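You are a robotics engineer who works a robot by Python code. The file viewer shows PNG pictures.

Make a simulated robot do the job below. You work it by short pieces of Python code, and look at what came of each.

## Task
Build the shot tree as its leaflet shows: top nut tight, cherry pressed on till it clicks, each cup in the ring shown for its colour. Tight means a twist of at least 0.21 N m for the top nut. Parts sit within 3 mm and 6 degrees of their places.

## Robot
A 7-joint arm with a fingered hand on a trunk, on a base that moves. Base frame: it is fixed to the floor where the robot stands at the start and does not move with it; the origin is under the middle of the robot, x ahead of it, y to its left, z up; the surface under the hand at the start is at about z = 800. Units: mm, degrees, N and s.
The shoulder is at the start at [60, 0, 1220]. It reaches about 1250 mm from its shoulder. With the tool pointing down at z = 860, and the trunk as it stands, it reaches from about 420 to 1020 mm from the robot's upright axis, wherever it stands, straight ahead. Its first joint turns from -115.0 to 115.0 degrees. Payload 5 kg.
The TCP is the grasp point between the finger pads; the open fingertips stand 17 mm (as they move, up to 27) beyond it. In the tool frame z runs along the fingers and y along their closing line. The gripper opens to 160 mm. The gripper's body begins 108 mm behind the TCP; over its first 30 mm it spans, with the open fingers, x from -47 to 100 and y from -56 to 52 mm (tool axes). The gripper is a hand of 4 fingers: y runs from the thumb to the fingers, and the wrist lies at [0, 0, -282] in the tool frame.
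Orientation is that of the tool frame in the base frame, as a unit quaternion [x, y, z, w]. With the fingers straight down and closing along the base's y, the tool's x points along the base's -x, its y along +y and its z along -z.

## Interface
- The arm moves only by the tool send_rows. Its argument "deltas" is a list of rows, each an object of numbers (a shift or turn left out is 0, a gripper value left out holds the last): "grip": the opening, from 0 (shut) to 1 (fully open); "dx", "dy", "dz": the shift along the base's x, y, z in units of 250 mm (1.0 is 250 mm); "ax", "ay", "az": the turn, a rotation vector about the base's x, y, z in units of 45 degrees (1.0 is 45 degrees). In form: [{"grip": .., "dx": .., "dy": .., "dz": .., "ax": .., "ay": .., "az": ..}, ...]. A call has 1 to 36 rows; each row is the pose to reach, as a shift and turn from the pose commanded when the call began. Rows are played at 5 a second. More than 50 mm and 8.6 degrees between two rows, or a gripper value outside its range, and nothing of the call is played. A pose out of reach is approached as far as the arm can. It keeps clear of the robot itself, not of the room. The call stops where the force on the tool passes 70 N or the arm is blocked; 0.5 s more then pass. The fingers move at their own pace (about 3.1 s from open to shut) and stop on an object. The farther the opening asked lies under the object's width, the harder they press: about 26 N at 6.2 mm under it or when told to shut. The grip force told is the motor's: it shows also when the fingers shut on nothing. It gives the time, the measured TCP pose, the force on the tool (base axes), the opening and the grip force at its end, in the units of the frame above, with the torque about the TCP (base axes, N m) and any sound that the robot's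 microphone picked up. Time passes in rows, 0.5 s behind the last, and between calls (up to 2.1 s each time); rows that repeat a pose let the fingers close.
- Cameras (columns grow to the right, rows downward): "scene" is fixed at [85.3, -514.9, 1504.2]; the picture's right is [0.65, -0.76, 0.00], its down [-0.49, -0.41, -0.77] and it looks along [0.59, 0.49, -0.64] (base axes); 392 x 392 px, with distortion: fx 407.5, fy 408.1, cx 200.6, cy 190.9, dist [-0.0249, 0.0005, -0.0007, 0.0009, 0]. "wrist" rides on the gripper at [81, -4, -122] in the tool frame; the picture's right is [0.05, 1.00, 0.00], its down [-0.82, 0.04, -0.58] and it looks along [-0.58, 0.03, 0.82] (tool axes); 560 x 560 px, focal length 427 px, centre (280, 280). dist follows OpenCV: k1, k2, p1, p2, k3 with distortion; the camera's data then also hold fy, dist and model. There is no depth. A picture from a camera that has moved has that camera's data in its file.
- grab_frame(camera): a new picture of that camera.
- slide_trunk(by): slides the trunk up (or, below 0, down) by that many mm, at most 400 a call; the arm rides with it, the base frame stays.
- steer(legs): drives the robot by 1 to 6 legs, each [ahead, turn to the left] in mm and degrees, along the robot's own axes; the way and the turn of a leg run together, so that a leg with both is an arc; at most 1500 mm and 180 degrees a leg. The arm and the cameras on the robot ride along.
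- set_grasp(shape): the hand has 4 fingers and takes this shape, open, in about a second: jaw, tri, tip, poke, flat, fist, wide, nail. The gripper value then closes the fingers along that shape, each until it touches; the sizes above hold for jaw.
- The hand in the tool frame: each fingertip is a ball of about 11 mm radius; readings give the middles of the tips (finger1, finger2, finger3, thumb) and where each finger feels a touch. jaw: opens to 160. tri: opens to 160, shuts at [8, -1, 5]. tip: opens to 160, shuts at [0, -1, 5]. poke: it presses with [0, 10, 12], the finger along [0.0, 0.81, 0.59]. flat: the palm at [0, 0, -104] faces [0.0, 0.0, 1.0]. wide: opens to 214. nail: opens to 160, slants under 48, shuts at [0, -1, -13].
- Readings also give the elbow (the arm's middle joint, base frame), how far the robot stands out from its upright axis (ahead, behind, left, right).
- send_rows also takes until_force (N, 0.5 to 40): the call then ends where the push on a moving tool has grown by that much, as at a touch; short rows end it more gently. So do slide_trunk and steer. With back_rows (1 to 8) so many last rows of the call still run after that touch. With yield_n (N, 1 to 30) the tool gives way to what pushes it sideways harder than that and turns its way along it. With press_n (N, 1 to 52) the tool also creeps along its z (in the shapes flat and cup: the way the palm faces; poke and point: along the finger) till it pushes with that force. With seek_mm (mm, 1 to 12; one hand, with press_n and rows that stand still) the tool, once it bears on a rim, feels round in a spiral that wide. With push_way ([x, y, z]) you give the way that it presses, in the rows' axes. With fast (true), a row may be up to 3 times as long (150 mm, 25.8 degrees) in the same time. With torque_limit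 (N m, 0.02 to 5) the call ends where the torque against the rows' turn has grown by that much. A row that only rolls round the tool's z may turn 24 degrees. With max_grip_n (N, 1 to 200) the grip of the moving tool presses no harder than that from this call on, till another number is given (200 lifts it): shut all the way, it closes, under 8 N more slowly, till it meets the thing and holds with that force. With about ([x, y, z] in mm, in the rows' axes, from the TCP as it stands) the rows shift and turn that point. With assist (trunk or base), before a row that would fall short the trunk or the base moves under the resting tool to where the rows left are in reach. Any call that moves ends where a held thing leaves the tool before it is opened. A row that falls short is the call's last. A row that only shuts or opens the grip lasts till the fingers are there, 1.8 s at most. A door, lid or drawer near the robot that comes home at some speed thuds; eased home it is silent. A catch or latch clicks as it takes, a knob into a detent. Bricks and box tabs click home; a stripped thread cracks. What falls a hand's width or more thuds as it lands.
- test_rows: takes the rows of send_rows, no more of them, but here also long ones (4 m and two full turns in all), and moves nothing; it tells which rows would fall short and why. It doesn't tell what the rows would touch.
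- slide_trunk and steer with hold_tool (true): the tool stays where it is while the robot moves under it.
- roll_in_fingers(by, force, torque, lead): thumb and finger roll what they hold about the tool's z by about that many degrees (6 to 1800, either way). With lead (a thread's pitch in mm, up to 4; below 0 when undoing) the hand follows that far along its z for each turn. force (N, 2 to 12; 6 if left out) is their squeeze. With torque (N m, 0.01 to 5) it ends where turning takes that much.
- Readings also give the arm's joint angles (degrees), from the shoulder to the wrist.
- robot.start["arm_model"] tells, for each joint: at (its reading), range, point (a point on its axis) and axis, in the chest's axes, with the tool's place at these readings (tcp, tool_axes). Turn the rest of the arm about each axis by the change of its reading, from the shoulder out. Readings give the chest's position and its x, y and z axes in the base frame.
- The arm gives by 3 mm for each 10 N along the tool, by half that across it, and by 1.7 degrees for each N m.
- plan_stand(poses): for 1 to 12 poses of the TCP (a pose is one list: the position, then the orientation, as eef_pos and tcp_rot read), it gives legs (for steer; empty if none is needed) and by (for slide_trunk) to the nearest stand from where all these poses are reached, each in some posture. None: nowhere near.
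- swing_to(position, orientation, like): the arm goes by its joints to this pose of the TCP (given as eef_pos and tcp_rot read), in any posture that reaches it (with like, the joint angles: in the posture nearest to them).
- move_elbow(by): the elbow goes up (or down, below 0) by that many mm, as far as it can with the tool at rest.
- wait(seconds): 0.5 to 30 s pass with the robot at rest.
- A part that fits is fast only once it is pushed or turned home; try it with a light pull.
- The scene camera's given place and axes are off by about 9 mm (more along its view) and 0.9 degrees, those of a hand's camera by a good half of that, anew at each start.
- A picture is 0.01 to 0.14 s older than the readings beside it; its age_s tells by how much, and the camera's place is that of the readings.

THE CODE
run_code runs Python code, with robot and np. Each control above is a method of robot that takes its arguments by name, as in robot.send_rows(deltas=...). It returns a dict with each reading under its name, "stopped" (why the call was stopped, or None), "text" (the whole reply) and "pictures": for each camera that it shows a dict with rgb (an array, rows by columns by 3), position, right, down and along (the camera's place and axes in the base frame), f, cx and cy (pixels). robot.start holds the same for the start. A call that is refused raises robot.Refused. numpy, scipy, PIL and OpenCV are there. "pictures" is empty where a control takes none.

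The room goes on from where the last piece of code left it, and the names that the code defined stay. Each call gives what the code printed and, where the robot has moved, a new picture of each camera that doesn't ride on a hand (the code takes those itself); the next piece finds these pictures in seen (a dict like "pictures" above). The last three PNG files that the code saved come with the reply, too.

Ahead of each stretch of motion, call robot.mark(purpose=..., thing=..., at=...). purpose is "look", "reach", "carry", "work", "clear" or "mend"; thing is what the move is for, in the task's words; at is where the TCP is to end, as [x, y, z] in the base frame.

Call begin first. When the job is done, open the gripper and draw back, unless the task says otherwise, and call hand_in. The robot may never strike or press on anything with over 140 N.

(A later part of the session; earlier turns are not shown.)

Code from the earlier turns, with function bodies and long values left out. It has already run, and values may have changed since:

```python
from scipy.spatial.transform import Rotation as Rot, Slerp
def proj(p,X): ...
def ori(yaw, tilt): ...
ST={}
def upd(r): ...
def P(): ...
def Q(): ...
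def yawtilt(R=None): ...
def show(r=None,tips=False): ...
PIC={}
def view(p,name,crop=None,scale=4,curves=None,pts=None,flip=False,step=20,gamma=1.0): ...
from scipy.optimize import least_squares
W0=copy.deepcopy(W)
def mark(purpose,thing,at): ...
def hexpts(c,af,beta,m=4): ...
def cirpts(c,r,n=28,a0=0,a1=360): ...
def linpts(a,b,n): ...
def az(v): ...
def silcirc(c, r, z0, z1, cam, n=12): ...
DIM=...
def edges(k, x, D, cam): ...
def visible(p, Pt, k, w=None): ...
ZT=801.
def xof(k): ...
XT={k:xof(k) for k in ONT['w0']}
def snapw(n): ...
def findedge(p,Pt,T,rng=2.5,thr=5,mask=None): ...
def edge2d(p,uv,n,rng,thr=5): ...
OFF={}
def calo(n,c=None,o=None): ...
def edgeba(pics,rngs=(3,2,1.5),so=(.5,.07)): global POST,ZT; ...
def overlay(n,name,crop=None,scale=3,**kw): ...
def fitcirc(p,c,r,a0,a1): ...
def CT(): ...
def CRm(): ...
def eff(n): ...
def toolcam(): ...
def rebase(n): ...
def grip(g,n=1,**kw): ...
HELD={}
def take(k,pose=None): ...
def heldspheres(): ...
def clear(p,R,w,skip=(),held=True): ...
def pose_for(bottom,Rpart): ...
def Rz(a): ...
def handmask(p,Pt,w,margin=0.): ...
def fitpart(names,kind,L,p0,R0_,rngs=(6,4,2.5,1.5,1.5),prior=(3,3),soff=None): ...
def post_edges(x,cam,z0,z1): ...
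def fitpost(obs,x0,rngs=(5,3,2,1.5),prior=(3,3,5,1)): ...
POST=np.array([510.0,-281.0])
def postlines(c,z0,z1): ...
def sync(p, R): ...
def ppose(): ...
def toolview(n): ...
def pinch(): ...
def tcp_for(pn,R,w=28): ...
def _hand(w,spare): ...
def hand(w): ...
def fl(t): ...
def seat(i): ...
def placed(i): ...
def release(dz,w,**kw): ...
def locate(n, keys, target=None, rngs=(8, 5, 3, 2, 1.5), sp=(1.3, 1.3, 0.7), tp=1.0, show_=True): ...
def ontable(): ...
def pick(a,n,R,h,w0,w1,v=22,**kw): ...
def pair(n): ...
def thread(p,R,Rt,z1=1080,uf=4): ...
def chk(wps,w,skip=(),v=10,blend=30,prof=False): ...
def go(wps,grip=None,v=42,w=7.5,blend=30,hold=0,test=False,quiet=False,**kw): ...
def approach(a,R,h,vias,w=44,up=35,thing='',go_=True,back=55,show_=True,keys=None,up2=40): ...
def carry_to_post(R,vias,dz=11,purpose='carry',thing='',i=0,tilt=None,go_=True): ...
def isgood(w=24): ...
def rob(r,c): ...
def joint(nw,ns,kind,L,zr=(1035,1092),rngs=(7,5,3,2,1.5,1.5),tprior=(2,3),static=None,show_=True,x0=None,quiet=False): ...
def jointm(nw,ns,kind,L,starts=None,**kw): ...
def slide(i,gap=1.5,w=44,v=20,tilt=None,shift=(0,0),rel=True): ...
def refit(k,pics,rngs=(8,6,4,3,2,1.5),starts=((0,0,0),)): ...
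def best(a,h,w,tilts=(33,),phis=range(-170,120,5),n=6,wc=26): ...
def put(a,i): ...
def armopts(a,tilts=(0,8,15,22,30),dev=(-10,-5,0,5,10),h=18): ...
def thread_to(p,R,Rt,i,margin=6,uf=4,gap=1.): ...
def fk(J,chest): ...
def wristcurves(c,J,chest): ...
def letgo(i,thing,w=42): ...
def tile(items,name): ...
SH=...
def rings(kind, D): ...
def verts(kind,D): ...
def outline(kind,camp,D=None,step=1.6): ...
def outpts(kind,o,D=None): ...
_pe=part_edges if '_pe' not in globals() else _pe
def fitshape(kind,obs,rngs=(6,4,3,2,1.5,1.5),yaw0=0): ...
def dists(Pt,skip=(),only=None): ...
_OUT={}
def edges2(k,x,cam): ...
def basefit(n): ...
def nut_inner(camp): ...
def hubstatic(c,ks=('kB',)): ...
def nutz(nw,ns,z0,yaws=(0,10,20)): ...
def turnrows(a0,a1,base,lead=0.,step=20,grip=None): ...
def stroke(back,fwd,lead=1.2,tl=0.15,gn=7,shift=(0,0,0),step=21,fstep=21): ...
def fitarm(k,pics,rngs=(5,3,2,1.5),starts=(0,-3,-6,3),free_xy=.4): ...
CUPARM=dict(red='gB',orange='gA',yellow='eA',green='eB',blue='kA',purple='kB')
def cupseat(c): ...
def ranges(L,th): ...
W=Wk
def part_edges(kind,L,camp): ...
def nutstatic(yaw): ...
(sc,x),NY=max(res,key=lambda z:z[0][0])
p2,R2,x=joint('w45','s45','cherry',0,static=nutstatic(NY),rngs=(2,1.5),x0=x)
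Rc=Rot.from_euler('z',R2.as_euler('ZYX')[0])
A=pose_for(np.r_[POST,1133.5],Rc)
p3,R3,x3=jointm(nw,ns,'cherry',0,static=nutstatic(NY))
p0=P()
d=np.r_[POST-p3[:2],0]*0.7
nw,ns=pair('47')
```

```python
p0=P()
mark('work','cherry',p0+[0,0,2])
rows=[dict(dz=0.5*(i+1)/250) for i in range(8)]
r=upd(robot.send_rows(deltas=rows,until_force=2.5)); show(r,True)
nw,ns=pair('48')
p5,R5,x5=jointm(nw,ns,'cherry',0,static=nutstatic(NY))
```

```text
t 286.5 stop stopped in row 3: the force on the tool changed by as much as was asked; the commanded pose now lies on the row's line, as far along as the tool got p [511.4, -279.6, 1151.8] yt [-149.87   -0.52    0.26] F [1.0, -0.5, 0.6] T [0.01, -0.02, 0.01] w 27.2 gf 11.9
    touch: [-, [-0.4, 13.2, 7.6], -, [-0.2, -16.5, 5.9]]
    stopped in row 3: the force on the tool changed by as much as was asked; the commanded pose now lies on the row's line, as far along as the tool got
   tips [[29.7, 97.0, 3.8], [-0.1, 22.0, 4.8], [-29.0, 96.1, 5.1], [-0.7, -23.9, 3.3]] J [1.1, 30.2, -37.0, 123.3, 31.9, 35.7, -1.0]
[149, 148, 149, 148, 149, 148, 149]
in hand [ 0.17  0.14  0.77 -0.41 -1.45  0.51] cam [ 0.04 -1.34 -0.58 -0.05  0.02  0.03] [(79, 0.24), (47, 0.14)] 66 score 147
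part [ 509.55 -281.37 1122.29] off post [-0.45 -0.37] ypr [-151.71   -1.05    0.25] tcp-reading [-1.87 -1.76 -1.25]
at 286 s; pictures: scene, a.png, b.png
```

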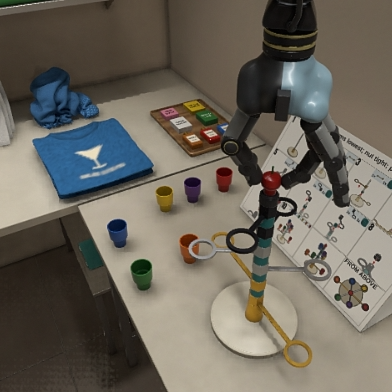

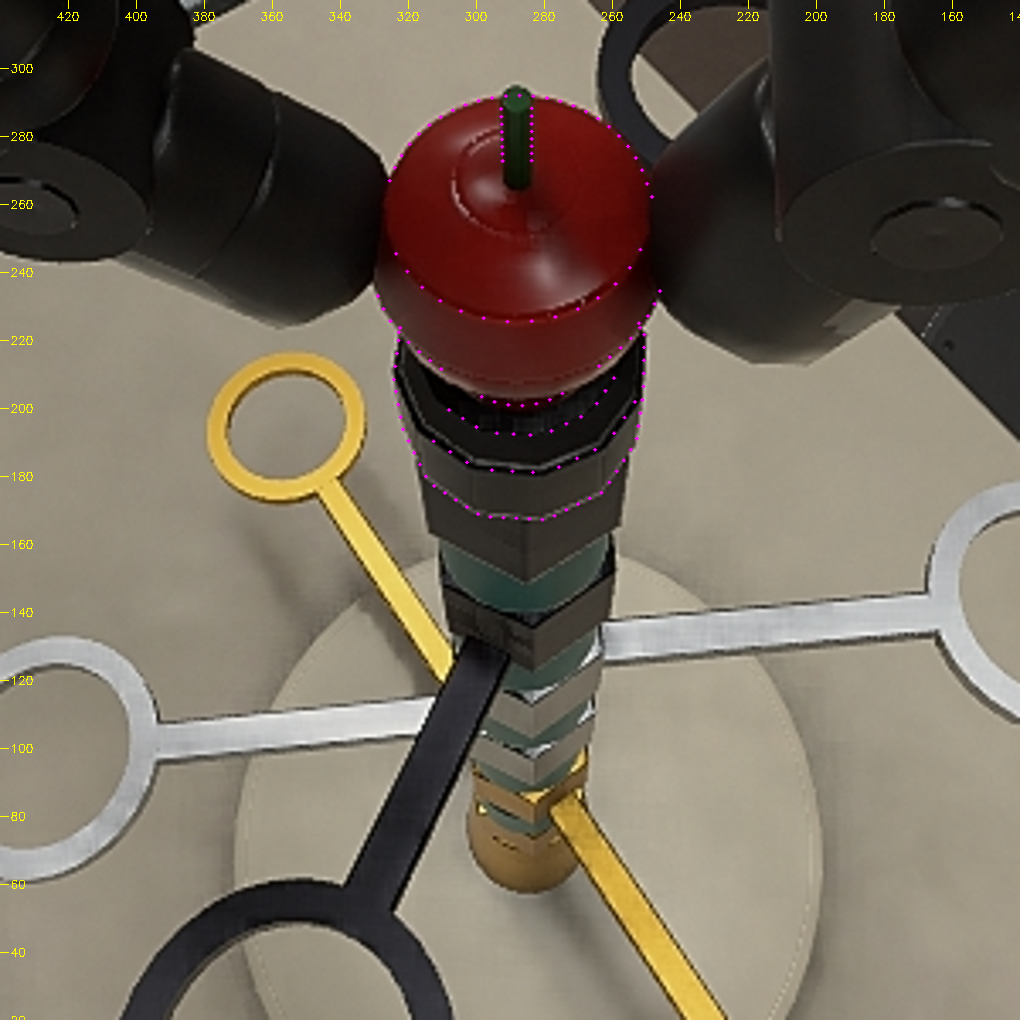

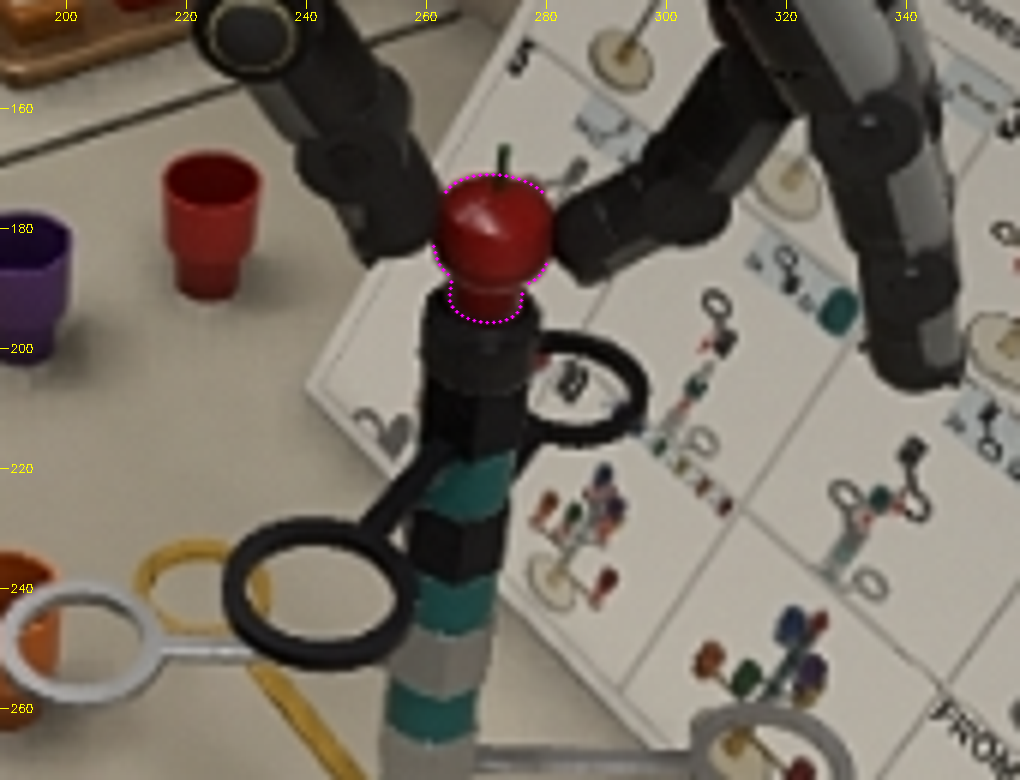

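```python
rows=[dict(dz=z/250) for z in (0.5,1.0,1.5,1.5,1.5)]
r=upd(robot.send_rows(deltas=rows)); show(r,True)
nw,ns=pair('49')
p5,R5,x5=jointm(nw,ns,'cherry',0,static=nutstatic(NY),show_=False)
```

```text
t 287.5 stop None p [512.0, -280.2, 1151.2] yt [-149.87   -0.52    0.26] F [0.0, 1.1, -4.5] T [0.01, 0.02, 0.03] w 26.8 gf 12.2
    mean force: [0.85, 0.47, -5.54]
    touch: [-, [-0.3, 13.9, 7.4], -, [0.3, -16.1, 7.3]]
   tips [[29.7, 97.0, 3.8], [0.6, 21.5, 6.5], [-29.0, 96.1, 5.1], [-0.7, -23.9, 3.3]] J [1.0, 30.1, -37.1, 123.4, 31.8, 35.7, -0.9]
[146, 147, 144, 151, 145, 146, 146]
in hand [ 1.03 -0.    0.7  -0.35 -0.37 -0.07] cam [-0.65 -1.38 -0.51 -0.03  0.04  0.02] [(77, 0.13), (45, 0.16)] 66 score 152
part [ 510.06 -281.04 1122.09] off post [ 0.06 -0.04] ypr [-1.5106e+02  5.0000e-02  1.9000e-01] tcp-reading [-2.65 -1.37 -0.92]
at 288 s; pictures: scene
```

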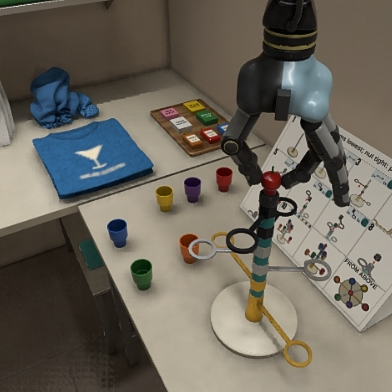

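```python
print(SH['cup'], DIM)
RING=dict(gB=(464.5,-397.6,865), gA=(555.7,-164.1,908.5), eA=(573.2,-358.9,952.2), eB=(448.0,-202.0,996.8), kA=(584.4,-269.8,1040.6), kB=(435.2,-288.1,1084.6))
for k,v in RING.items():
    W[k]['beta']=float(np.degrees(np.arctan2(v[1]-POST[1],v[0]-POST[0]))); print(k,round(W[k]['beta'],1), round(np.hypot(v[1]-POST[1],v[0]-POST[0]),1))
W['cherry']=dict(kind='cherry',p=np.r_[POST,1122.],on_table=False); HELD.clear()
import copy
Wsave=copy.deepcopy(W)
order=['red','orange','yellow','green','blue','purple']
HP=47.5
for c in order:
    s=cupseat(c); pk=[];pl=[]
    for ph in range(-150,100,10):
        R=ori(ph,0); a=tcp_for(W[c]['p']+[0,0,HP],R); b=tcp_for(s+[0,0,HP],R)
        pk.append(min(min(clear(a+[0,0,z],R,w,(c,),False) for w in(42,64)) for z in (0,30,60))[0])
        pl.append(min(min(clear(b+[0,0,z],R,w,(c,),False) for w in(42,60)) for z in (0,30,60,90))[0])
    print(c,np.round(s,1)); print('  phi ',*['%4d'%p for p in range(-150,100,10)]); print('  pick',*['%4d'%p for p in pk]); print('  plac',*['%4d'%p for p in pl])
    W[c]=dict(kind='cup',p=s,on_table=False)
W.clear(); W.update(Wsave)
```

```text
{'r0': np.float64(14.766642464982885), 'r1': np.float64(16.368538426082786), 'hs': np.float64(25.593319257752295), 'r2': np.float64(20.622938952197874), 'R': 23.0, 'H': 58.0} {'zt': np.float64(800.1491101465937), 'hubH': np.float64(23.56573237065847), 'hubAF': np.float64(25.787936319583142), 'holeAF': np.float64(14.67403082758269), 'ringR': np.float64(23.55633755054643), 'ringr': np.float64(17.82955748748397), 'th': np.float64(4.2175352038468255), 'barW': np.float64(7.385829212450194), 'spH': np.float64(19.620089944499817), 'spR': np.float64(12.920672398465108), 'spr': np.float64(8.450496286668518), 'cupH': np.float64(56.44811742595095),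 'cupR': np.float64(22.512254459393493), 'Lg': np.float64(125.43682066286188), 'Le': np.float64(100.32162964298192), 'Lk': np.float64(75.25218007348982), 'baseR': np.float64(83.89484023618931), 'baseH': np.float64(11.918455564272358), 'colH': np.float64(59.48397894065862), 'colR': np.float64(13.551445847500837), 'postAF': np.float64(14.000000000000002)}
gB -111.3 125.2
gA 68.6 125.5
eA -50.9 100.3
eB 128.1 100.4
kA 8.6 75.2
kB -174.6 75.1
red [ 464.6 -397.4  838.5]
  phi  -150 -140 -130 -120 -110 -100  -90  -80  -70  -60  -50  -40  -30  -20  -10    0   10   20   30   40   50   60   70   80   90
  pick  -13   -5   10    5    3    6   11   19   29   38   47   41   33   26   21   18   16   19   20    7    0    0    4   -1    0
  plac   12   12   10    1    0   -8  -16  -21  -19  -12  -16  -16  -14  -13  -19  -11    6   12   12   10   12   12   12   12   12
orange [ 555.5 -164.6  882.5]
  phi  -150 -140 -130 -120 -110 -100  -90  -80  -70  -60  -50  -40  -30  -20  -10    0   10   20   30   40   50   60   70   80   90
  pick  -12   -9    3   15   27   27   29   35   42   41   32   21    9   -1  -12  -16  -17  -13   -3    7    0   -3   -3   -3   -3
  plac   -9  -11   -3    8   12   12   12    6    4    7   12    8    7    8    7    8    4    4    8   12   10    1    0  -10  -15
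yellow [ 573.  -358.7  926.5]
  phi  -150 -140 -130 -120 -110 -100  -90  -80  -70  -60  -50  -40  -30  -20  -10    0   10   20   30   40   50   60   70   80   90
  pick   13    4   -3   -7   -7   -5    0    9   18   27   35   40   39   40   40   37   30   21   12    3   -4   -8   -9   -6    0
  plac    1    0    3    9   12   12   12    8   -6  -20  -25  -14   -9  -11  -12  -15  -14  -24  -14  -13  -17  -22  -10   -3    9
green [ 448.3 -202.3  970.5]
  phi  -150 -140 -130 -120 -110 -100  -90  -80  -70  -60  -50  -40  -30  -20  -10    0   10   20   30   40   50   60   70   80   90
  pick   13   12   22   11   14   28   46   60   50   29    9   -3   -3    4   -3   -3    8   29   49   60   59   49   35   24   17
  plac  -12  -12  -18  -20  -11   -6    5   12   12   12   12    4   -6  -16  -17  -18  -10   -2    1    0    3    9   12   12   12
blue [ 584.2 -269.8 1014.5]
  phi  -150 -140 -130 -120 -110 -100  -90  -80  -70  -60  -50  -40  -30  -20  -10    0   10   20   30   40   50   60   70   80   90
  pick   98  100   91   80   76   80   78   76   82   94   87   83   81   83   82   81   84   90  100  113  131  142  137  134  134
  plac   12   12   12   12    3   -8  -17  -22  -16   -4    6   12   12   12   12    7    6   10   12    8   -1  -11  -18  -20  -16
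purple [ 435.3 -288.1 1058.5]
  phi  -150 -140 -130 -120 -110 -100  -90  -80  -70  -60  -50  -40  -30  -20  -10    0   10   20   30   40   50   60   70   80   90
  pick   26   20   17   30   49   69   88   85   73   68   73   62   50   46   50   48   47   52   60   72   79   86   94  103  111
  plac   12   12   12    7    0   -8  -15  -16   -9    0    7   12   12   12   12   12   12   12   12   12   12   12    1   -9  -18
at 288 s; pictures: none, as the robot has not moved
```

```python
def scan(order,phis=range(-130,70,10)):
    Ws=copy.deepcopy(W)
    print('  phi ',*['%4d'%p for p in phis])
    for c in order:
        s=cupseat(c); pk=[];pl=[]; arm=CUPARM[c]
        for ph in phis:
            R=ori(ph,0); a=tcp_for(W[c]['p']+[0,0,HP],R); b=tcp_for(s+[0,0,HP],R)
            pk.append(min(min(clear(a+[0,0,z],R,w,(c,),False) for w in(42,62)) for z in (0,30,60))[0])
            pl.append(min(min(clear(b+[0,0,z],R,w,(c,arm),False) for w in(42,62)) for z in (0,30,60,90))[0])
        print(c); print('  pick',*['%4d'%p for p in pk]); print('  plac',*['%4d'%p for p in pl])
        W[c]=dict(kind='cup',p=s,on_table=False)
    W.clear(); W.update(Ws)
scan(['orange','yellow','green','blue','red','purple'])
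scan(['orange','yellow','green','red','blue','purple'])
```

```text
phi  -130 -120 -110 -100  -90  -80  -70  -60  -50  -40  -30  -20  -10    0   10   20   30   40   50   60
orange
  pick    3   15   27   28   30   35   42   41   32   21    9   -1  -12  -16  -17  -13   -3    7    0   -3
  plac   -3    8   22   22   12    6    3    6   13   19   23   24   16    8    3    3    8   16   10    1
yellow
  pick   -2   -6   -7   -5    1    9   18   27   35   40   39   40   40   37   30   21   12    3   -3   -8
  plac    3   11   19   19   21    8   -6  -20  -25  -14   -9  -11  -12  -15  -14  -24  -14  -13  -17  -22
green
  pick   22   11   14   28   46   60   50   29    9   -3   -3    4   -3   -3    8   29   49   60   59   49
  plac  -18  -20  -11   -6    5   25   25   20   16    4   -7  -17  -17  -19  -10   -3    0    0    3   12
blue
  pick   91   80   76   80   78   76   82   94   87   83   81   83   82   81   84   90  100  113  131  142
  plac   16   14    3   -8  -18  -23  -16   -4    6   14   17   22   14    7    6   10   17    8   -1  -11
red
  pick   10    5    4    6   12   20   29   38   47   41   33   26   21   18   17   20   20    7    0    0
  plac   10    1    0   -9  -23  -23  -19  -24  -23  -16  -14  -13  -19  -11    6   18   13   10   12   19
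purple
  pick   17   30   49   69   88   85   73   68   73   62   50   46   50   48   47   52   60   72   80   86
  plac   18    7    0   -8  -16  -16   -9    0    7   17   27   37   46   52   52   46   40   32   22   12
  phi  -130 -120 -110 -100  -90  -80  -70  -60  -50  -40  -30  -20  -10    0   10   20   30   40   50   60
orange
  pick    3   15   27   28   30   35   42   41   32   21    9   -1  -12  -16  -17  -13   -3    7    0   -3
  plac   -3    8   22   22   12    6    3    6   13   19   23   24   16    8    3    3    8   16   10    1
yellow
  pick   -2   -6   -7   -5    1    9   18   27   35   40   39   40   40   37   30   21   12    3   -3   -8
  plac    3   11   19   19   21    8   -6  -20  -25  -14   -9  -11  -12  -15  -14  -24  -14  -13  -17  -22
green
  pick   22   11   14   28   46   60   50   29    9   -3   -3    4   -3   -3    8   29   49   60   59   49
  plac  -18  -20  -11   -6    5   25   25   20   16    4   -7  -17  -17  -19  -10   -3    0    0    3   12
red
  pick   10    5    4    6   12   20   29   38   47   41   33   26   21   18   17   20   20    7    0    0
  plac   10    1    0   -9  -23  -23  -19  -24  -23  -16  -14  -13  -19  -11    6   18   13   10   12   19
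blue
  pick   91   80   76   80   78   76   82   94   87   83   81   83   82   81   84   90  100  113  131  142
  plac   16   14    3   -8  -18  -23  -16   -4    6   14   17   22   14    7    6   10   17    8   -1  -11
purple
  pick   17   30   49   69   88   85   73   68   73   62   50   46   50   48   47   52   60   72   80   86
  plac   18    7    0   -8  -16  -16   -9    0    7   17   27   37   46   52   52   46   40   32   22   12
at 288 s; pictures: none, as the robot has not moved
```

```python
R=ori(-102,0); pg=tcp_for(W['orange']['p']+[0,0,HP],R); print(pg)
p0=P()
wp=[(p0+[0,0,62],Q()),(np.array([pg[0]-8,pg[1]-10,1205]),ori(-118,0)),(np.array([pg[0],pg[1],1060]),R),(pg+[0,0,38],R)]
chk(wp,62); go(wp,test=True)
wp=[(p0+[0,0,62],Q()),(np.array([530,-160,1205]),ori(-125,0)),(np.array([pg[0],pg[1],1080]),R),(pg+[0,0,38],R)]
chk(wp,62); go(wp,test=True)
```

```text
[546.68518555 -79.09913439 852.84911015]
clearances [('cherry', (15.7, [512.0, -280.0, 1156.0])), ('orange', (22.5, [547.0, -79.0, 891.0])), ('gA', (51.6, [547.0, -79.0, 931.0])), ('eB', (111.0, [547.0, -79.0, 1029.0]))] wrist dist 491 540
15 every row is in reach
clearances [('cherry', (15.7, [512.0, -280.0, 1156.0])), ('orange', (22.5, [547.0, -79.0, 891.0])), ('gA', (51.6, [547.0, -79.0, 931.0])), ('eB', (110.9, [547.0, -79.0, 1029.0]))] wrist dist 493 540
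14 every row is in reach
at 288 s; pictures: scene
```

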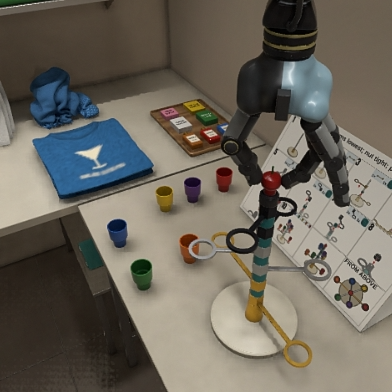

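```python
mark('clear','cherry',P()+[0,0,62]); r=grip(62/160)
def cup_hover(c,wp,w=62):
    R=wp[-1][1]; pg=tcp_for(W[c]['p']+[0,0,HP],R)
    mark('reach',c+' cup',pg); go(wp,grip=w/160); print(ST['joint angles'],ST['elbow'])
    n='wa'+c; snapw(n)
    keys=[k for k in ontable() if W[k]['kind']=='cup']
    locate(n,keys,c,rngs=(10,7,5,3,2,1.5),tp=.7); return n
if ST['gripper_width']>55:
    n=cup_hover('orange',wp)
```

```text
t 289.8 stop None p [512.1, -280.3, 1151.1] yt [-149.87   -0.52    0.26] F [-0.2, -0.5, -0.4] T [-0.01, -0.01, 0.01] w 61.6 gf 0.1
    mean force: [0.07, 0.4, 0.25]
   tips [[30.1, 123.9, -15.3], [-0.6, 41.0, 6.5], [-29.4, 124.3, -15.0], [0.0, -43.4, 4.0]] J [1.1, 30.2, -37.1, 123.3, 31.8, 35.7, -1.0]
t 293.1 stop None p [543.6, -77.6, 891.5] yt [-1.0193e+02 -7.0000e-02 -9.0000e-02] F [0.0, 1.0, 0.9] T [-0.03, 0.0, 0.02] w 61.7 gf 0.0
[7.4, 53.5, -2.0, 123.9, 31.6, 3.0, -28.1] [486.1, -54.9, 1632.2]
cam [ 1.53 -0.19  5.93  0.32 -0.02  0.03] target [ 2.67 -0.59 -0.12] {'orange': (115, 0.4), 'green': (65, 0.48)}
at 293 s; pictures: scene, a.png
```

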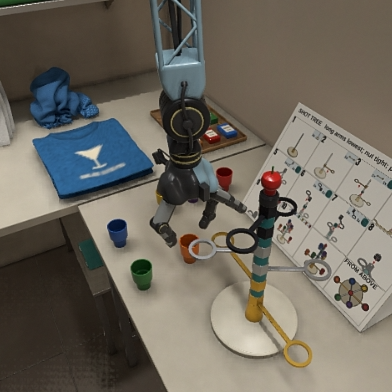

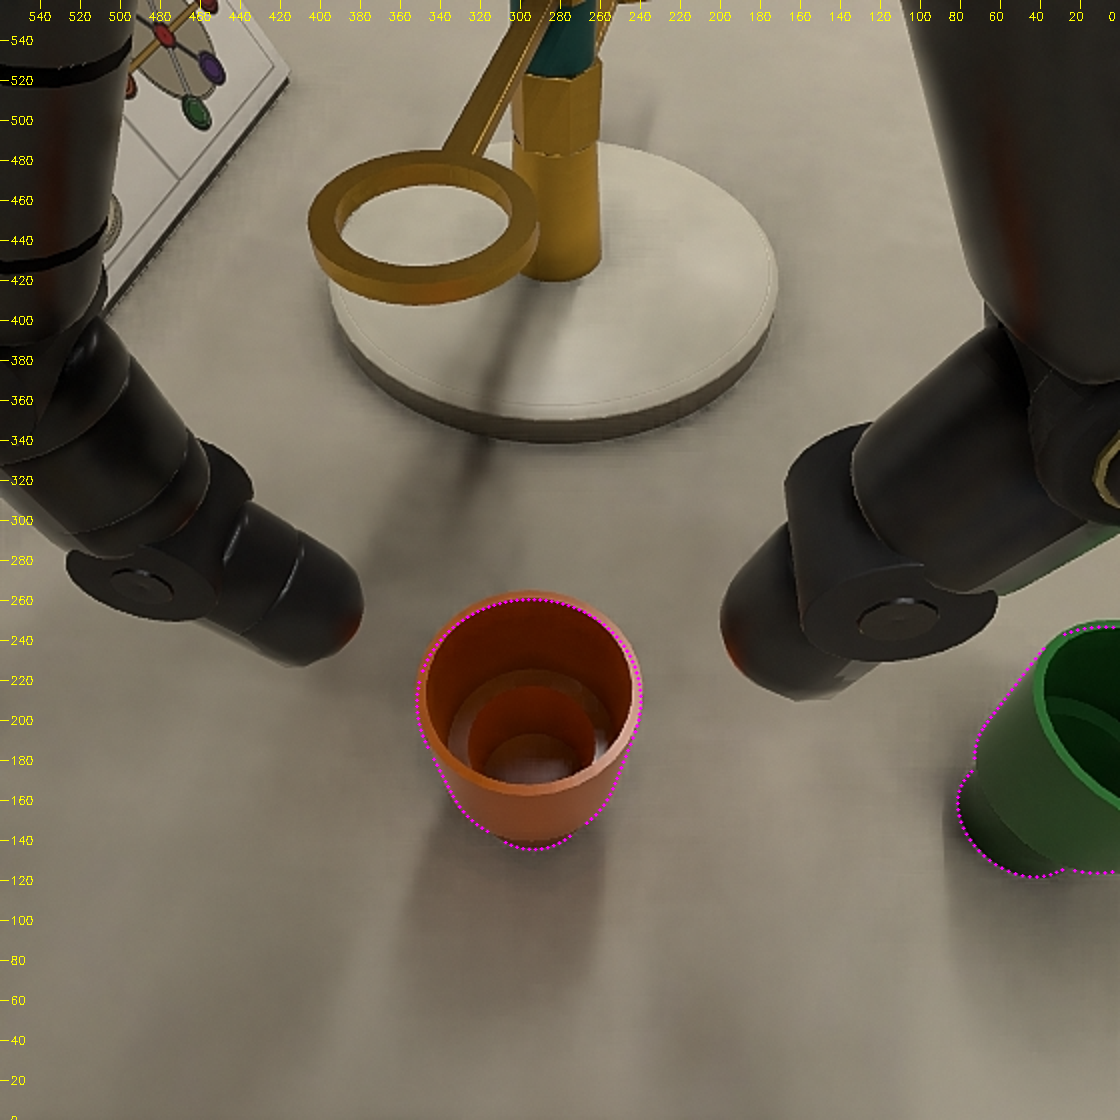

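```python
old=PIC['waorange']
snapw('waorange2'); new=PIC['waorange2']
print(old['position'],new['position'],old['tcp'],new['tcp'],P())
print(np.abs(old['rgb'].astype(int)-new['rgb']).mean())
c=calo('waorange2')
def cuppts(p,cam):
    E,T=part_edges('cup',0,cam-p); return p+E,T
pts=[proj(c,cuppts(np.array([546.7,-79.1,ZT]),c['position'])[0]),proj(c,cuppts(W['green']['p'],c['position'])[0]),proj(c,edges2('base',XT['base'],c['position'])[0])]
view(new,'a.png',None,2,pts=np.vstack(pts),flip=True)
```

```text
[ 557.8    1.8 1015. ] [ 557.8    1.8 1015. ] [543.6 -77.6 891.5] [543.6 -77.6 891.5] [543.6 -77.6 891.5]
13.725176445578231
at 293 s; pictures: a.png
```

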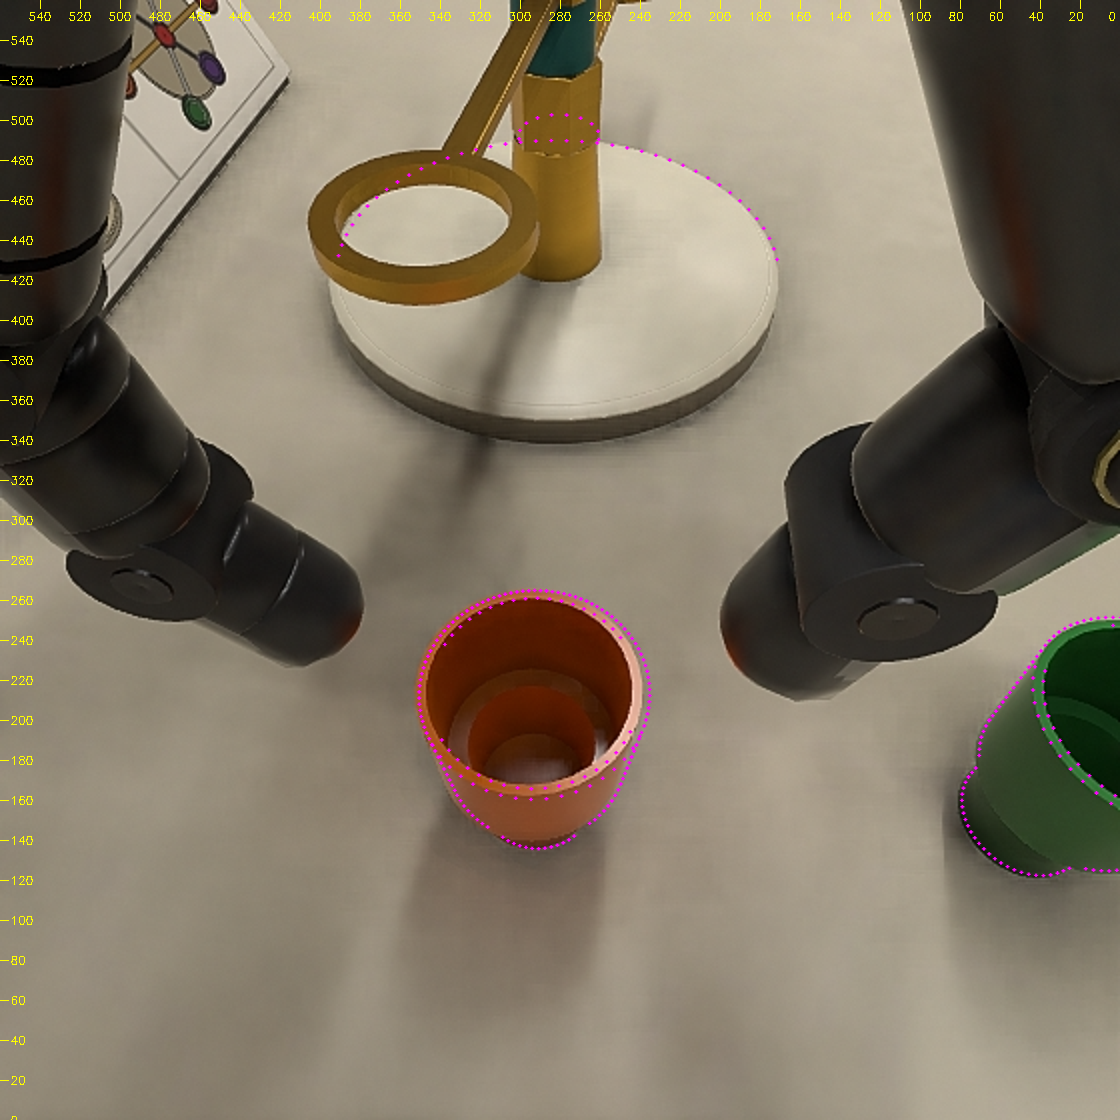

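```python
def cup_edges(camp,D,o=None,near=True):
    o=outline('cup',camp) if o is None else o
    E,T=outpts('cup',o,D)
    if not near: return E,T
    a=az(camp); c0=np.array([0,0,D['H']])
    X_=[cirpts(c0,D['R'],24,a-70,a+70),cirpts(c0,D.get('Ri',D['R']-2),60,0,354)]
    return np.vstack([E]+[x[0] for x in X_]),np.vstack([T]+[x[1] for x in X_])
def plate_edges(cam):
    a=az(cam-np.r_[POST,0]); X_=[cirpts(np.r_[POST,ZT+DIM['baseH']],DIM['baseR'],50,a+95,a+265),cirpts(np.r_[POST,ZT+DIM['baseH']],DIM['baseR'],30,a-60,a+60)]
    return np.vstack([x[0] for x in X_]),np.vstack([x[1] for x in X_])
def dimfit(n,cups):
    keys=['R','Ri','H','r2','hs','r0']; D0=dict(SH['cup']); D0.setdefault('Ri',20.4); D0['R']=22.4
    x=np.zeros(6+6+2*len(cups)); x[0]=.5; x[12]=1.0
    def un(x):
        D=dict(D0); 
        for i,k in enumerate(keys): D[k]=D0[k]+x[6+i]
        return calo(n,o=x[:6]),D,[W0[c]+np.r_[x[12+2*i:14+2*i],0] for i,c in enumerate(cups)]
    for rng in (2.5,2,1.5,1.5):
        c,D,ps=un(x); M=[]
        for k,p in zip(cups,ps):
            cp=c['position']-p; o=outline('cup',cp,D); E,T=cup_edges(cp,D,o); q,nn,ok=findedge(c,p+E,T,rng,3); ok&=visible(c,p+E,k); M.append((cp,o,ok,q[ok],nn[ok]))
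        Pt,T=plate_edges(c['position']); q,nn,ok=findedge(c,Pt,T,rng,3); ok&=visible(c,Pt,'base'); S=(Pt[ok],q[ok],nn[ok])
        def f(x):
            c,D,ps=un(x)
            r=np.concatenate([((proj(c,p+cup_edges(cp,D,o)[0][ok])-q)*nn).sum(1)/.5 for p,(cp,o,ok,q,nn) in zip(ps,M)]+[((proj(c,S[0])-S[1])*S[2]).sum(1)/.7])
            return np.r_[rob(r,1.),x[:3]/[1.3,1.3,.7],x[3:6]/.12,x[6:12]/[1,1,.7,1,1,1],x[12:]/1.]
        s=least_squares(f,x); x=s.x
    c,D,ps=un(x); print(np.round(x[:6],2),{k:round(float(v),2) for k,v in D.items()},np.round(ps,1),np.median(np.abs(s.fun[:-len(x)]))*.5)
    view(PIC[n],'a.png',(0,100,420,520),2.6,pts=np.vstack([proj(c,p+cup_edges(cp,D,o)[0][ok]) for p,(cp,o,ok,q,nn) in zip(ps,M)]+[proj(c,S[0])]),flip=True)
    return x,D,ps
W0={c:Wsave[c]['p'].copy() for c in CUPARM}
W['orange']['p']=W0['orange'].copy(); XT['orange'][:2]=W0['orange'][:2]
x,Dn,ps=dimfit('waorange2',['orange','green'])
```

```text
[-0.63 -2.64 -0.13  0.1   0.07 -0.02] {'r0': 15.02, 'r1': 16.37, 'hs': 25.69, 'r2': 20.89, 'R': 22.52, 'H': 58.37, 'Ri': 20.46} [[546.9 -81.7 800.1]
 [427.1 -55.9 800.1]] 0.12268789689646795
at 293 s; pictures: a.png
```

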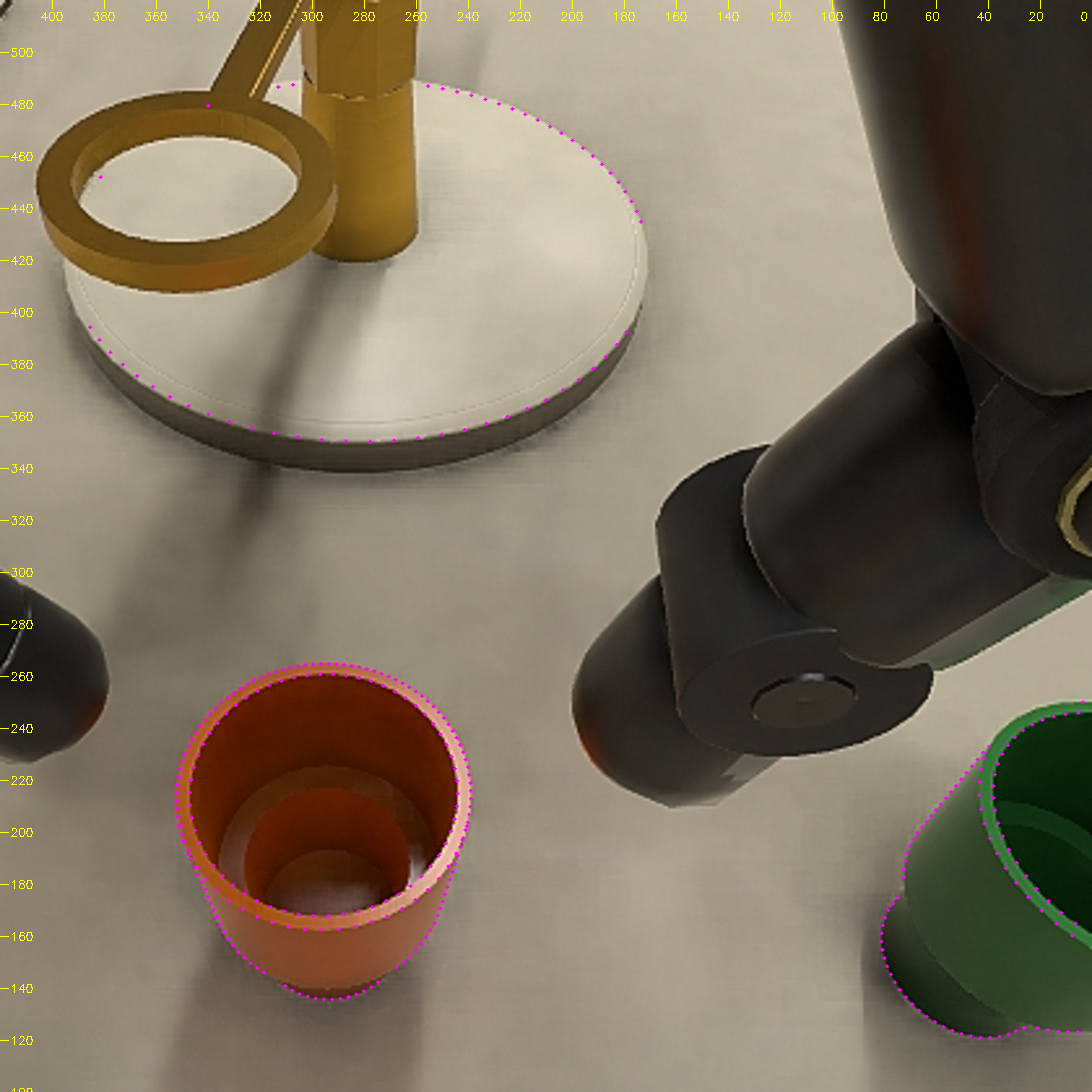

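```python
SH['cup'].update(R=22.5,Ri=20.5,H=58.2,r0=15.0,r2=20.9,hs=25.7); _OUT.clear()
def cupfit(n,tg,show_=True):
    D=SH['cup']; c=calo(n,o=np.zeros(6))
    cups=[tg]+[k for k in ontable() if W[k]['kind']=='cup' and k!=tg and ((W[k]['p']-c['position'])@c['along']>50) and (lambda uv:((uv>-20)&(uv<580)).all())(proj(c,W[k]['p']+[0,0,30]))]
    def un(x): return calo(n,o=x[:6]),[W[k]['p']+np.r_[x[6+2*i:8+2*i],0] for i,k in enumerate(cups)]
    G=[]
    for k in cups:
        cp=c['position']-W[k]['p']; E,T=cup_edges(cp,D); v=visible(c,W[k]['p']+E,k); G.append((E[v],T[v]))
    Pp,Tp=plate_edges(c['position']); v=visible(c,Pp,'base'); Pp,Tp=Pp[v],Tp[v]
    res=[]
    for st in [(0,0),(1.5,0),(-1.5,0),(0,1.5),(0,-1.5),(2,2),(-2,2),(2,-2),(-2,-2),(3.5,0),(-3.5,0),(0,3.5),(0,-3.5)]:
        x=np.zeros(6+2*len(cups)); x[:2]=st
        for rng in (3,2,1.5):
            c,ps=un(x); M=[]
            for p,(E,T) in zip(ps,G):
                if len(E)==0: M.append((E,np.zeros((0,2)),np.zeros((0,2)))); continue
                q,nn,ok=findedge(c,p+E,T,rng,3); M.append((E[ok],q[ok],nn[ok]))
            if len(Pp): q,nn,ok=findedge(c,Pp,Tp,rng,3); S=(Pp[ok],q[ok],nn[ok])
            else: S=([],)
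            def f(x):
                c,ps=un(x)
                r=np.concatenate([((proj(c,p+E)-q)*nn).sum(1)/(.5 if i==0 else 1.) for i,(p,(E,q,nn)) in enumerate(zip(ps,M)) if len(E)]+([((proj(c,S[0])-S[1])*S[2]).sum(1)/1.] if len(S[0]) else []))
                return np.r_[rob(r,1.),x[:3]/[1.3,1.3,.7],x[3:6]/.12,x[6:]/1.]
            s=least_squares(f,x,max_nfev=12); x=s.x
        res.append((float(np.exp(-s.fun[:-len(x)]**2).sum()-.5*(s.fun[-len(x):]**2).sum()),x,M,S))
    print([round(r[0]) for r in res]); sc,x,M,S=max(res,key=lambda r:r[0]); c,ps=un(x); OFF[n]=x[:6]
    print('cam',np.round(x[:6],2),{k:np.round(x[6+2*i:8+2*i],1).tolist() for i,k in enumerate(cups)},[len(m[0]) for m in M])
    W[tg]['p']=ps[0]
    if show_: view(PIC[n],'a.png',None,2,pts=np.vstack([proj(c,p+m[0]) for p,m in zip(ps,M) if len(m[0])]+([proj(c,S[0])] if len(S[0]) else [])),flip=True)
cupfit('waorange2','orange',False)
print(W['orange']['p'], eff('waorange2')[0])
def cup_pick(c,n,R):
    mark('reach',c+' cup',tcp_for(W[c]['p']+[0,0,HP],R))
    pg=pick(c,n,R,HP,62,36,max_grip_n=7)
    W[c]['beta']=yawtilt(R)[0]
    if isgood(42): take(c,(pg,R)); return True
    return False
ok=cup_pick('orange','waorange2',ori(-102,0)); print(ok)
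nw,ns=pair('50'); view(PIC[nw],'a.png',None,2,flip=True)
```

```text
[313, 197, 311, 312, 209, 172, 155, 168, 211, 134, 162, 145, 169]
cam [-0.53 -2.32 -0.46  0.04  0.11 -0.01] {'orange': [0.2, -2.4], 'green': [0.0, -1.8]} [202, 105]
[546.90410898 -81.48361422 800.14911015] [543.91219182 -80.17764542 891.62186116]
rebase by [ 0.31 -2.58  0.12]
step [  3.   -1.3 -38.8] (28.8, 'green') (32.3, 'gA')
t 295.5 stop None p [547.8, -80.5, 853.6] yt [-101.93    0.      0.  ] F [-0.5, -0.3, 0.6] T [0.01, 0.01, 0.0] w 39.0 gf 7.7
    touch: [-, [0.3, 21.5, 6.4], -, [-0.4, -20.7, 2.5]]
   tips [[29.6, 110.9, -4.3], [0.1, 29.3, 6.2], [-29.8, 112.4, -6.7], [0.5, -30.9, 4.3]] J [9.1, 58.3, -0.2, 121.3, 31.0, 0.4, -28.2]
True
at 295 s; pictures: scene, a.png
```

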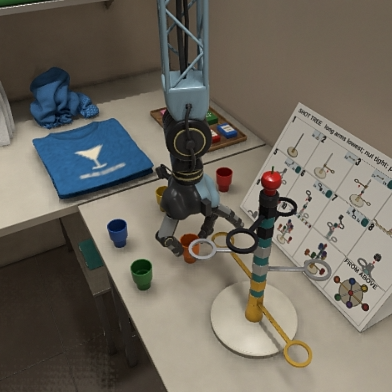

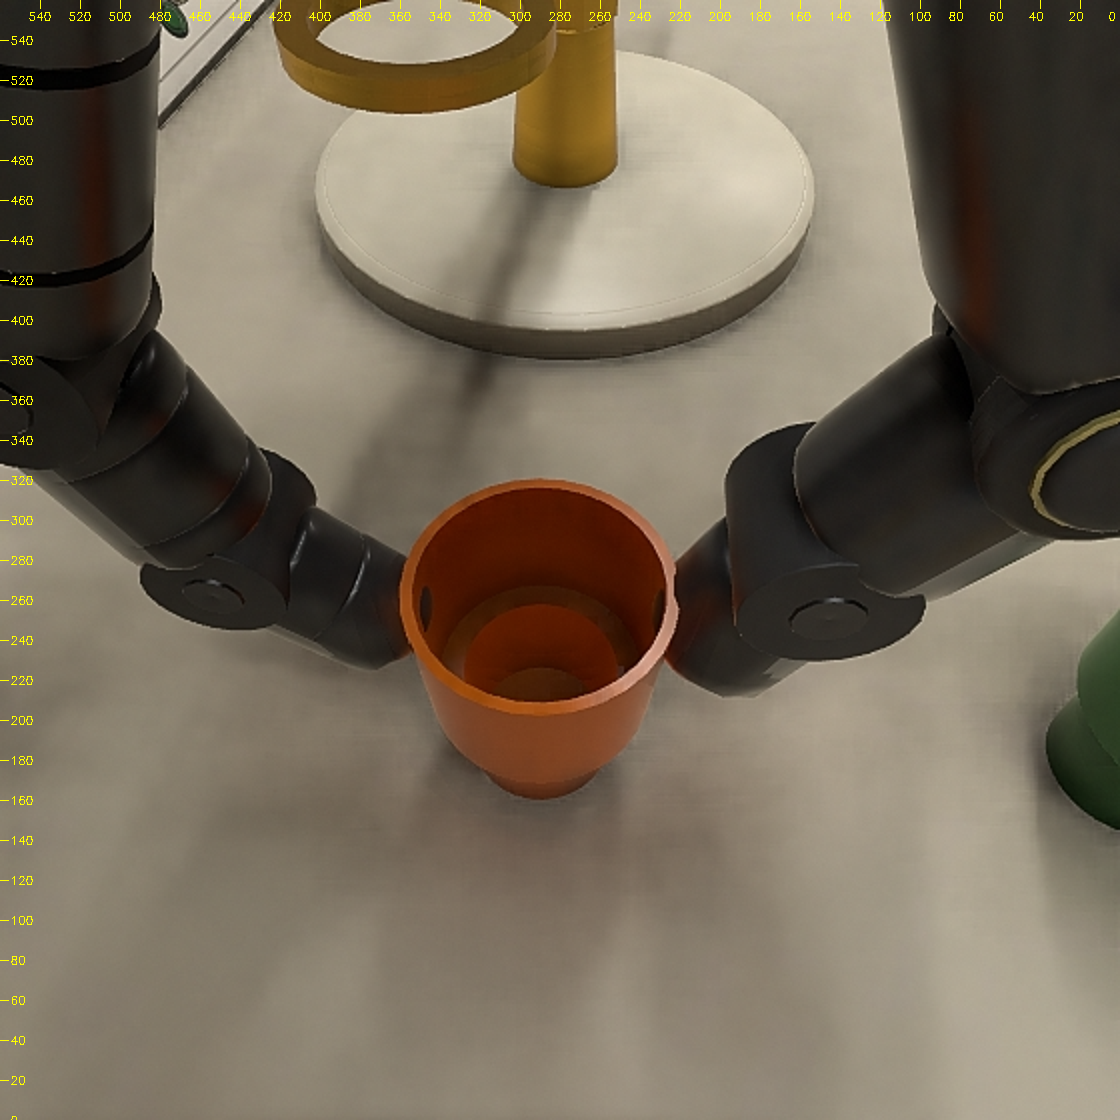

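```python
def ringstatic(arm):
    def f(c):
        o=W[arm]; R=Rz(o['beta']); p=np.array(RING[arm])-R.apply([DIM['L'+arm[0]],0,DIM['th']])
        E,T=_pe('arm',DIM['L'+arm[0]],R.inv().apply(c['position']-p)); m=np.hypot(E[:,0],E[:,1])>17; Pt=p+R.apply(E[m]); T=R.apply(T[m])
        pc,Rc=ppose(); W['_h']=dict(kind='cup',p=pc,on_table=False)
        v=visible(c,Pt,arm); W.pop('_h'); return Pt[v],T[v]
    return f
def cup_carry(c,phi,vias,gap=10,go_=True):
    ring=np.array(RING[CUPARM[c]]); Rp=Rz(phi)
    B=pose_for(ring+[0,0,gap],Rp); A=pose_for(ring+[0,0,gap+30],Rp)
    wp=list(vias)+[A,B]; chk(wp,40); ok=go(wp,test=True)
    if ok and go_:
        mark('carry',c+' cup',pose_for(ring-[0,0,25.7],Rp)[0]); go(wp); print(ST['joint angles'],ST['elbow'],ST['fingertips'])
    return ok
print(HELD['t'])
p0=P()
cup_carry('orange',-103,[(np.array([p0[0],p0[1],990]),Q())],go_=False)
print(pose_for(np.array(RING['gA'])+[0,0,10],Rz(-103))[0], yawtilt(pose_for(np.array(RING['gA'])+[0,0,10],Rz(-103))[1]))
```

```text
[ 0.   0.  52.7]
clearances [('gA', (15.0, [556.0, -164.0, 971.0])), ('green', (42.8, [548.0, -80.0, 868.0]))] wrist dist 507 545
7 every row is in reach
[ 555.7 -164.1  971.2] [-103.    0.    0.]
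at 295 s; pictures: scene
```

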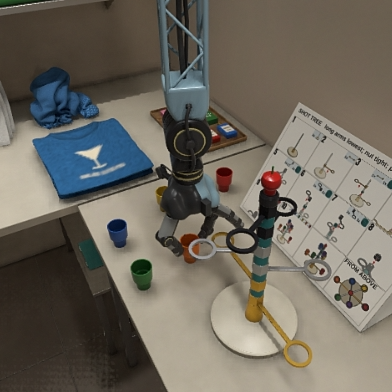

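```python
_hs=heldspheres
def heldspheres():
    S=_hs()
    if HELD and HELD['o']['kind']=='cup':
        X=np.array([[13*np.cos(a),13*np.sin(a),2,2.5] for a in np.linspace(0,6.28,14)]); X[:,:3]=HELD['R'].apply(X[:,:3])+HELD['t']; S=np.vstack([S,X])
    return S
def cup_look(c,n):
    nw,ns=pair(n); arm=CUPARM[c]
    p,R,x=jointm(nw,ns,'cup',0,static=ringstatic(arm),rngs=(5,3,2,1.5,1.5))
    print('off ring',np.round(p-np.array(RING[arm]),2))
    cw=calo(nw); E,T=part_edges('cup',0,R.inv().apply(cw['position']-p))
    view(PIC[nw],'a.png',(120,60,440,380),3.2,pts=np.vstack([proj(cw,p+R.apply(E))[::2],proj(cw,ringstatic(arm)(cw)[0])]),flip=True)
    return p,R
cup_carry('orange',-103,[(np.array([p0[0],p0[1],995]),Q())])
pc,Rc=cup_look('orange','51')
```

```text
clearances [('gA', (10.4, [556.0, -164.0, 971.0])), ('green', (42.9, [548.0, -80.0, 869.0]))] wrist dist 506 545
8 every row is in reach
t 297.6 stop None p [555.3, -165.7, 972.0] yt [-1.0291e+02  7.0000e-02  9.0000e-02] F [-0.8, 0.9, -0.2] T [0.02, -0.06, -0.01] w 37.6 gf 6.8
    touch: [-, [0.0, 21.0, 5.8], -, [0.1, -21.2, 3.5]]
[9.4, 45.3, -10.3, 123.0, 31.0, 14.0, -33.9] [438.7, -69.5, 1692.1] [[30.1, 98.3, 4.8], [0.1, 29.3, 6.2], [-30.0, 95.7, 3.5], [0.5, -30.9, 4.3]]
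[226, 226, 224, 225, 224, 225, 225]
in hand [ 0.43  0.73  0.75 -0.14 -0.46  1.91] cam [ 0.8  -2.9  -0.28 -0.02 -0.03 -0.  ] [(169, 0.14), (84, 0.31)] 31 score 224
part [ 556.07 -165.72  917.04] off post [ 46.07 115.28] ypr [-105.     -0.53    0.35] tcp-reading [-0.21 -0.16 -1.51]
off ring [ 0.37 -1.62  8.54]
at 298 s; pictures: scene, b.png, a.png
```

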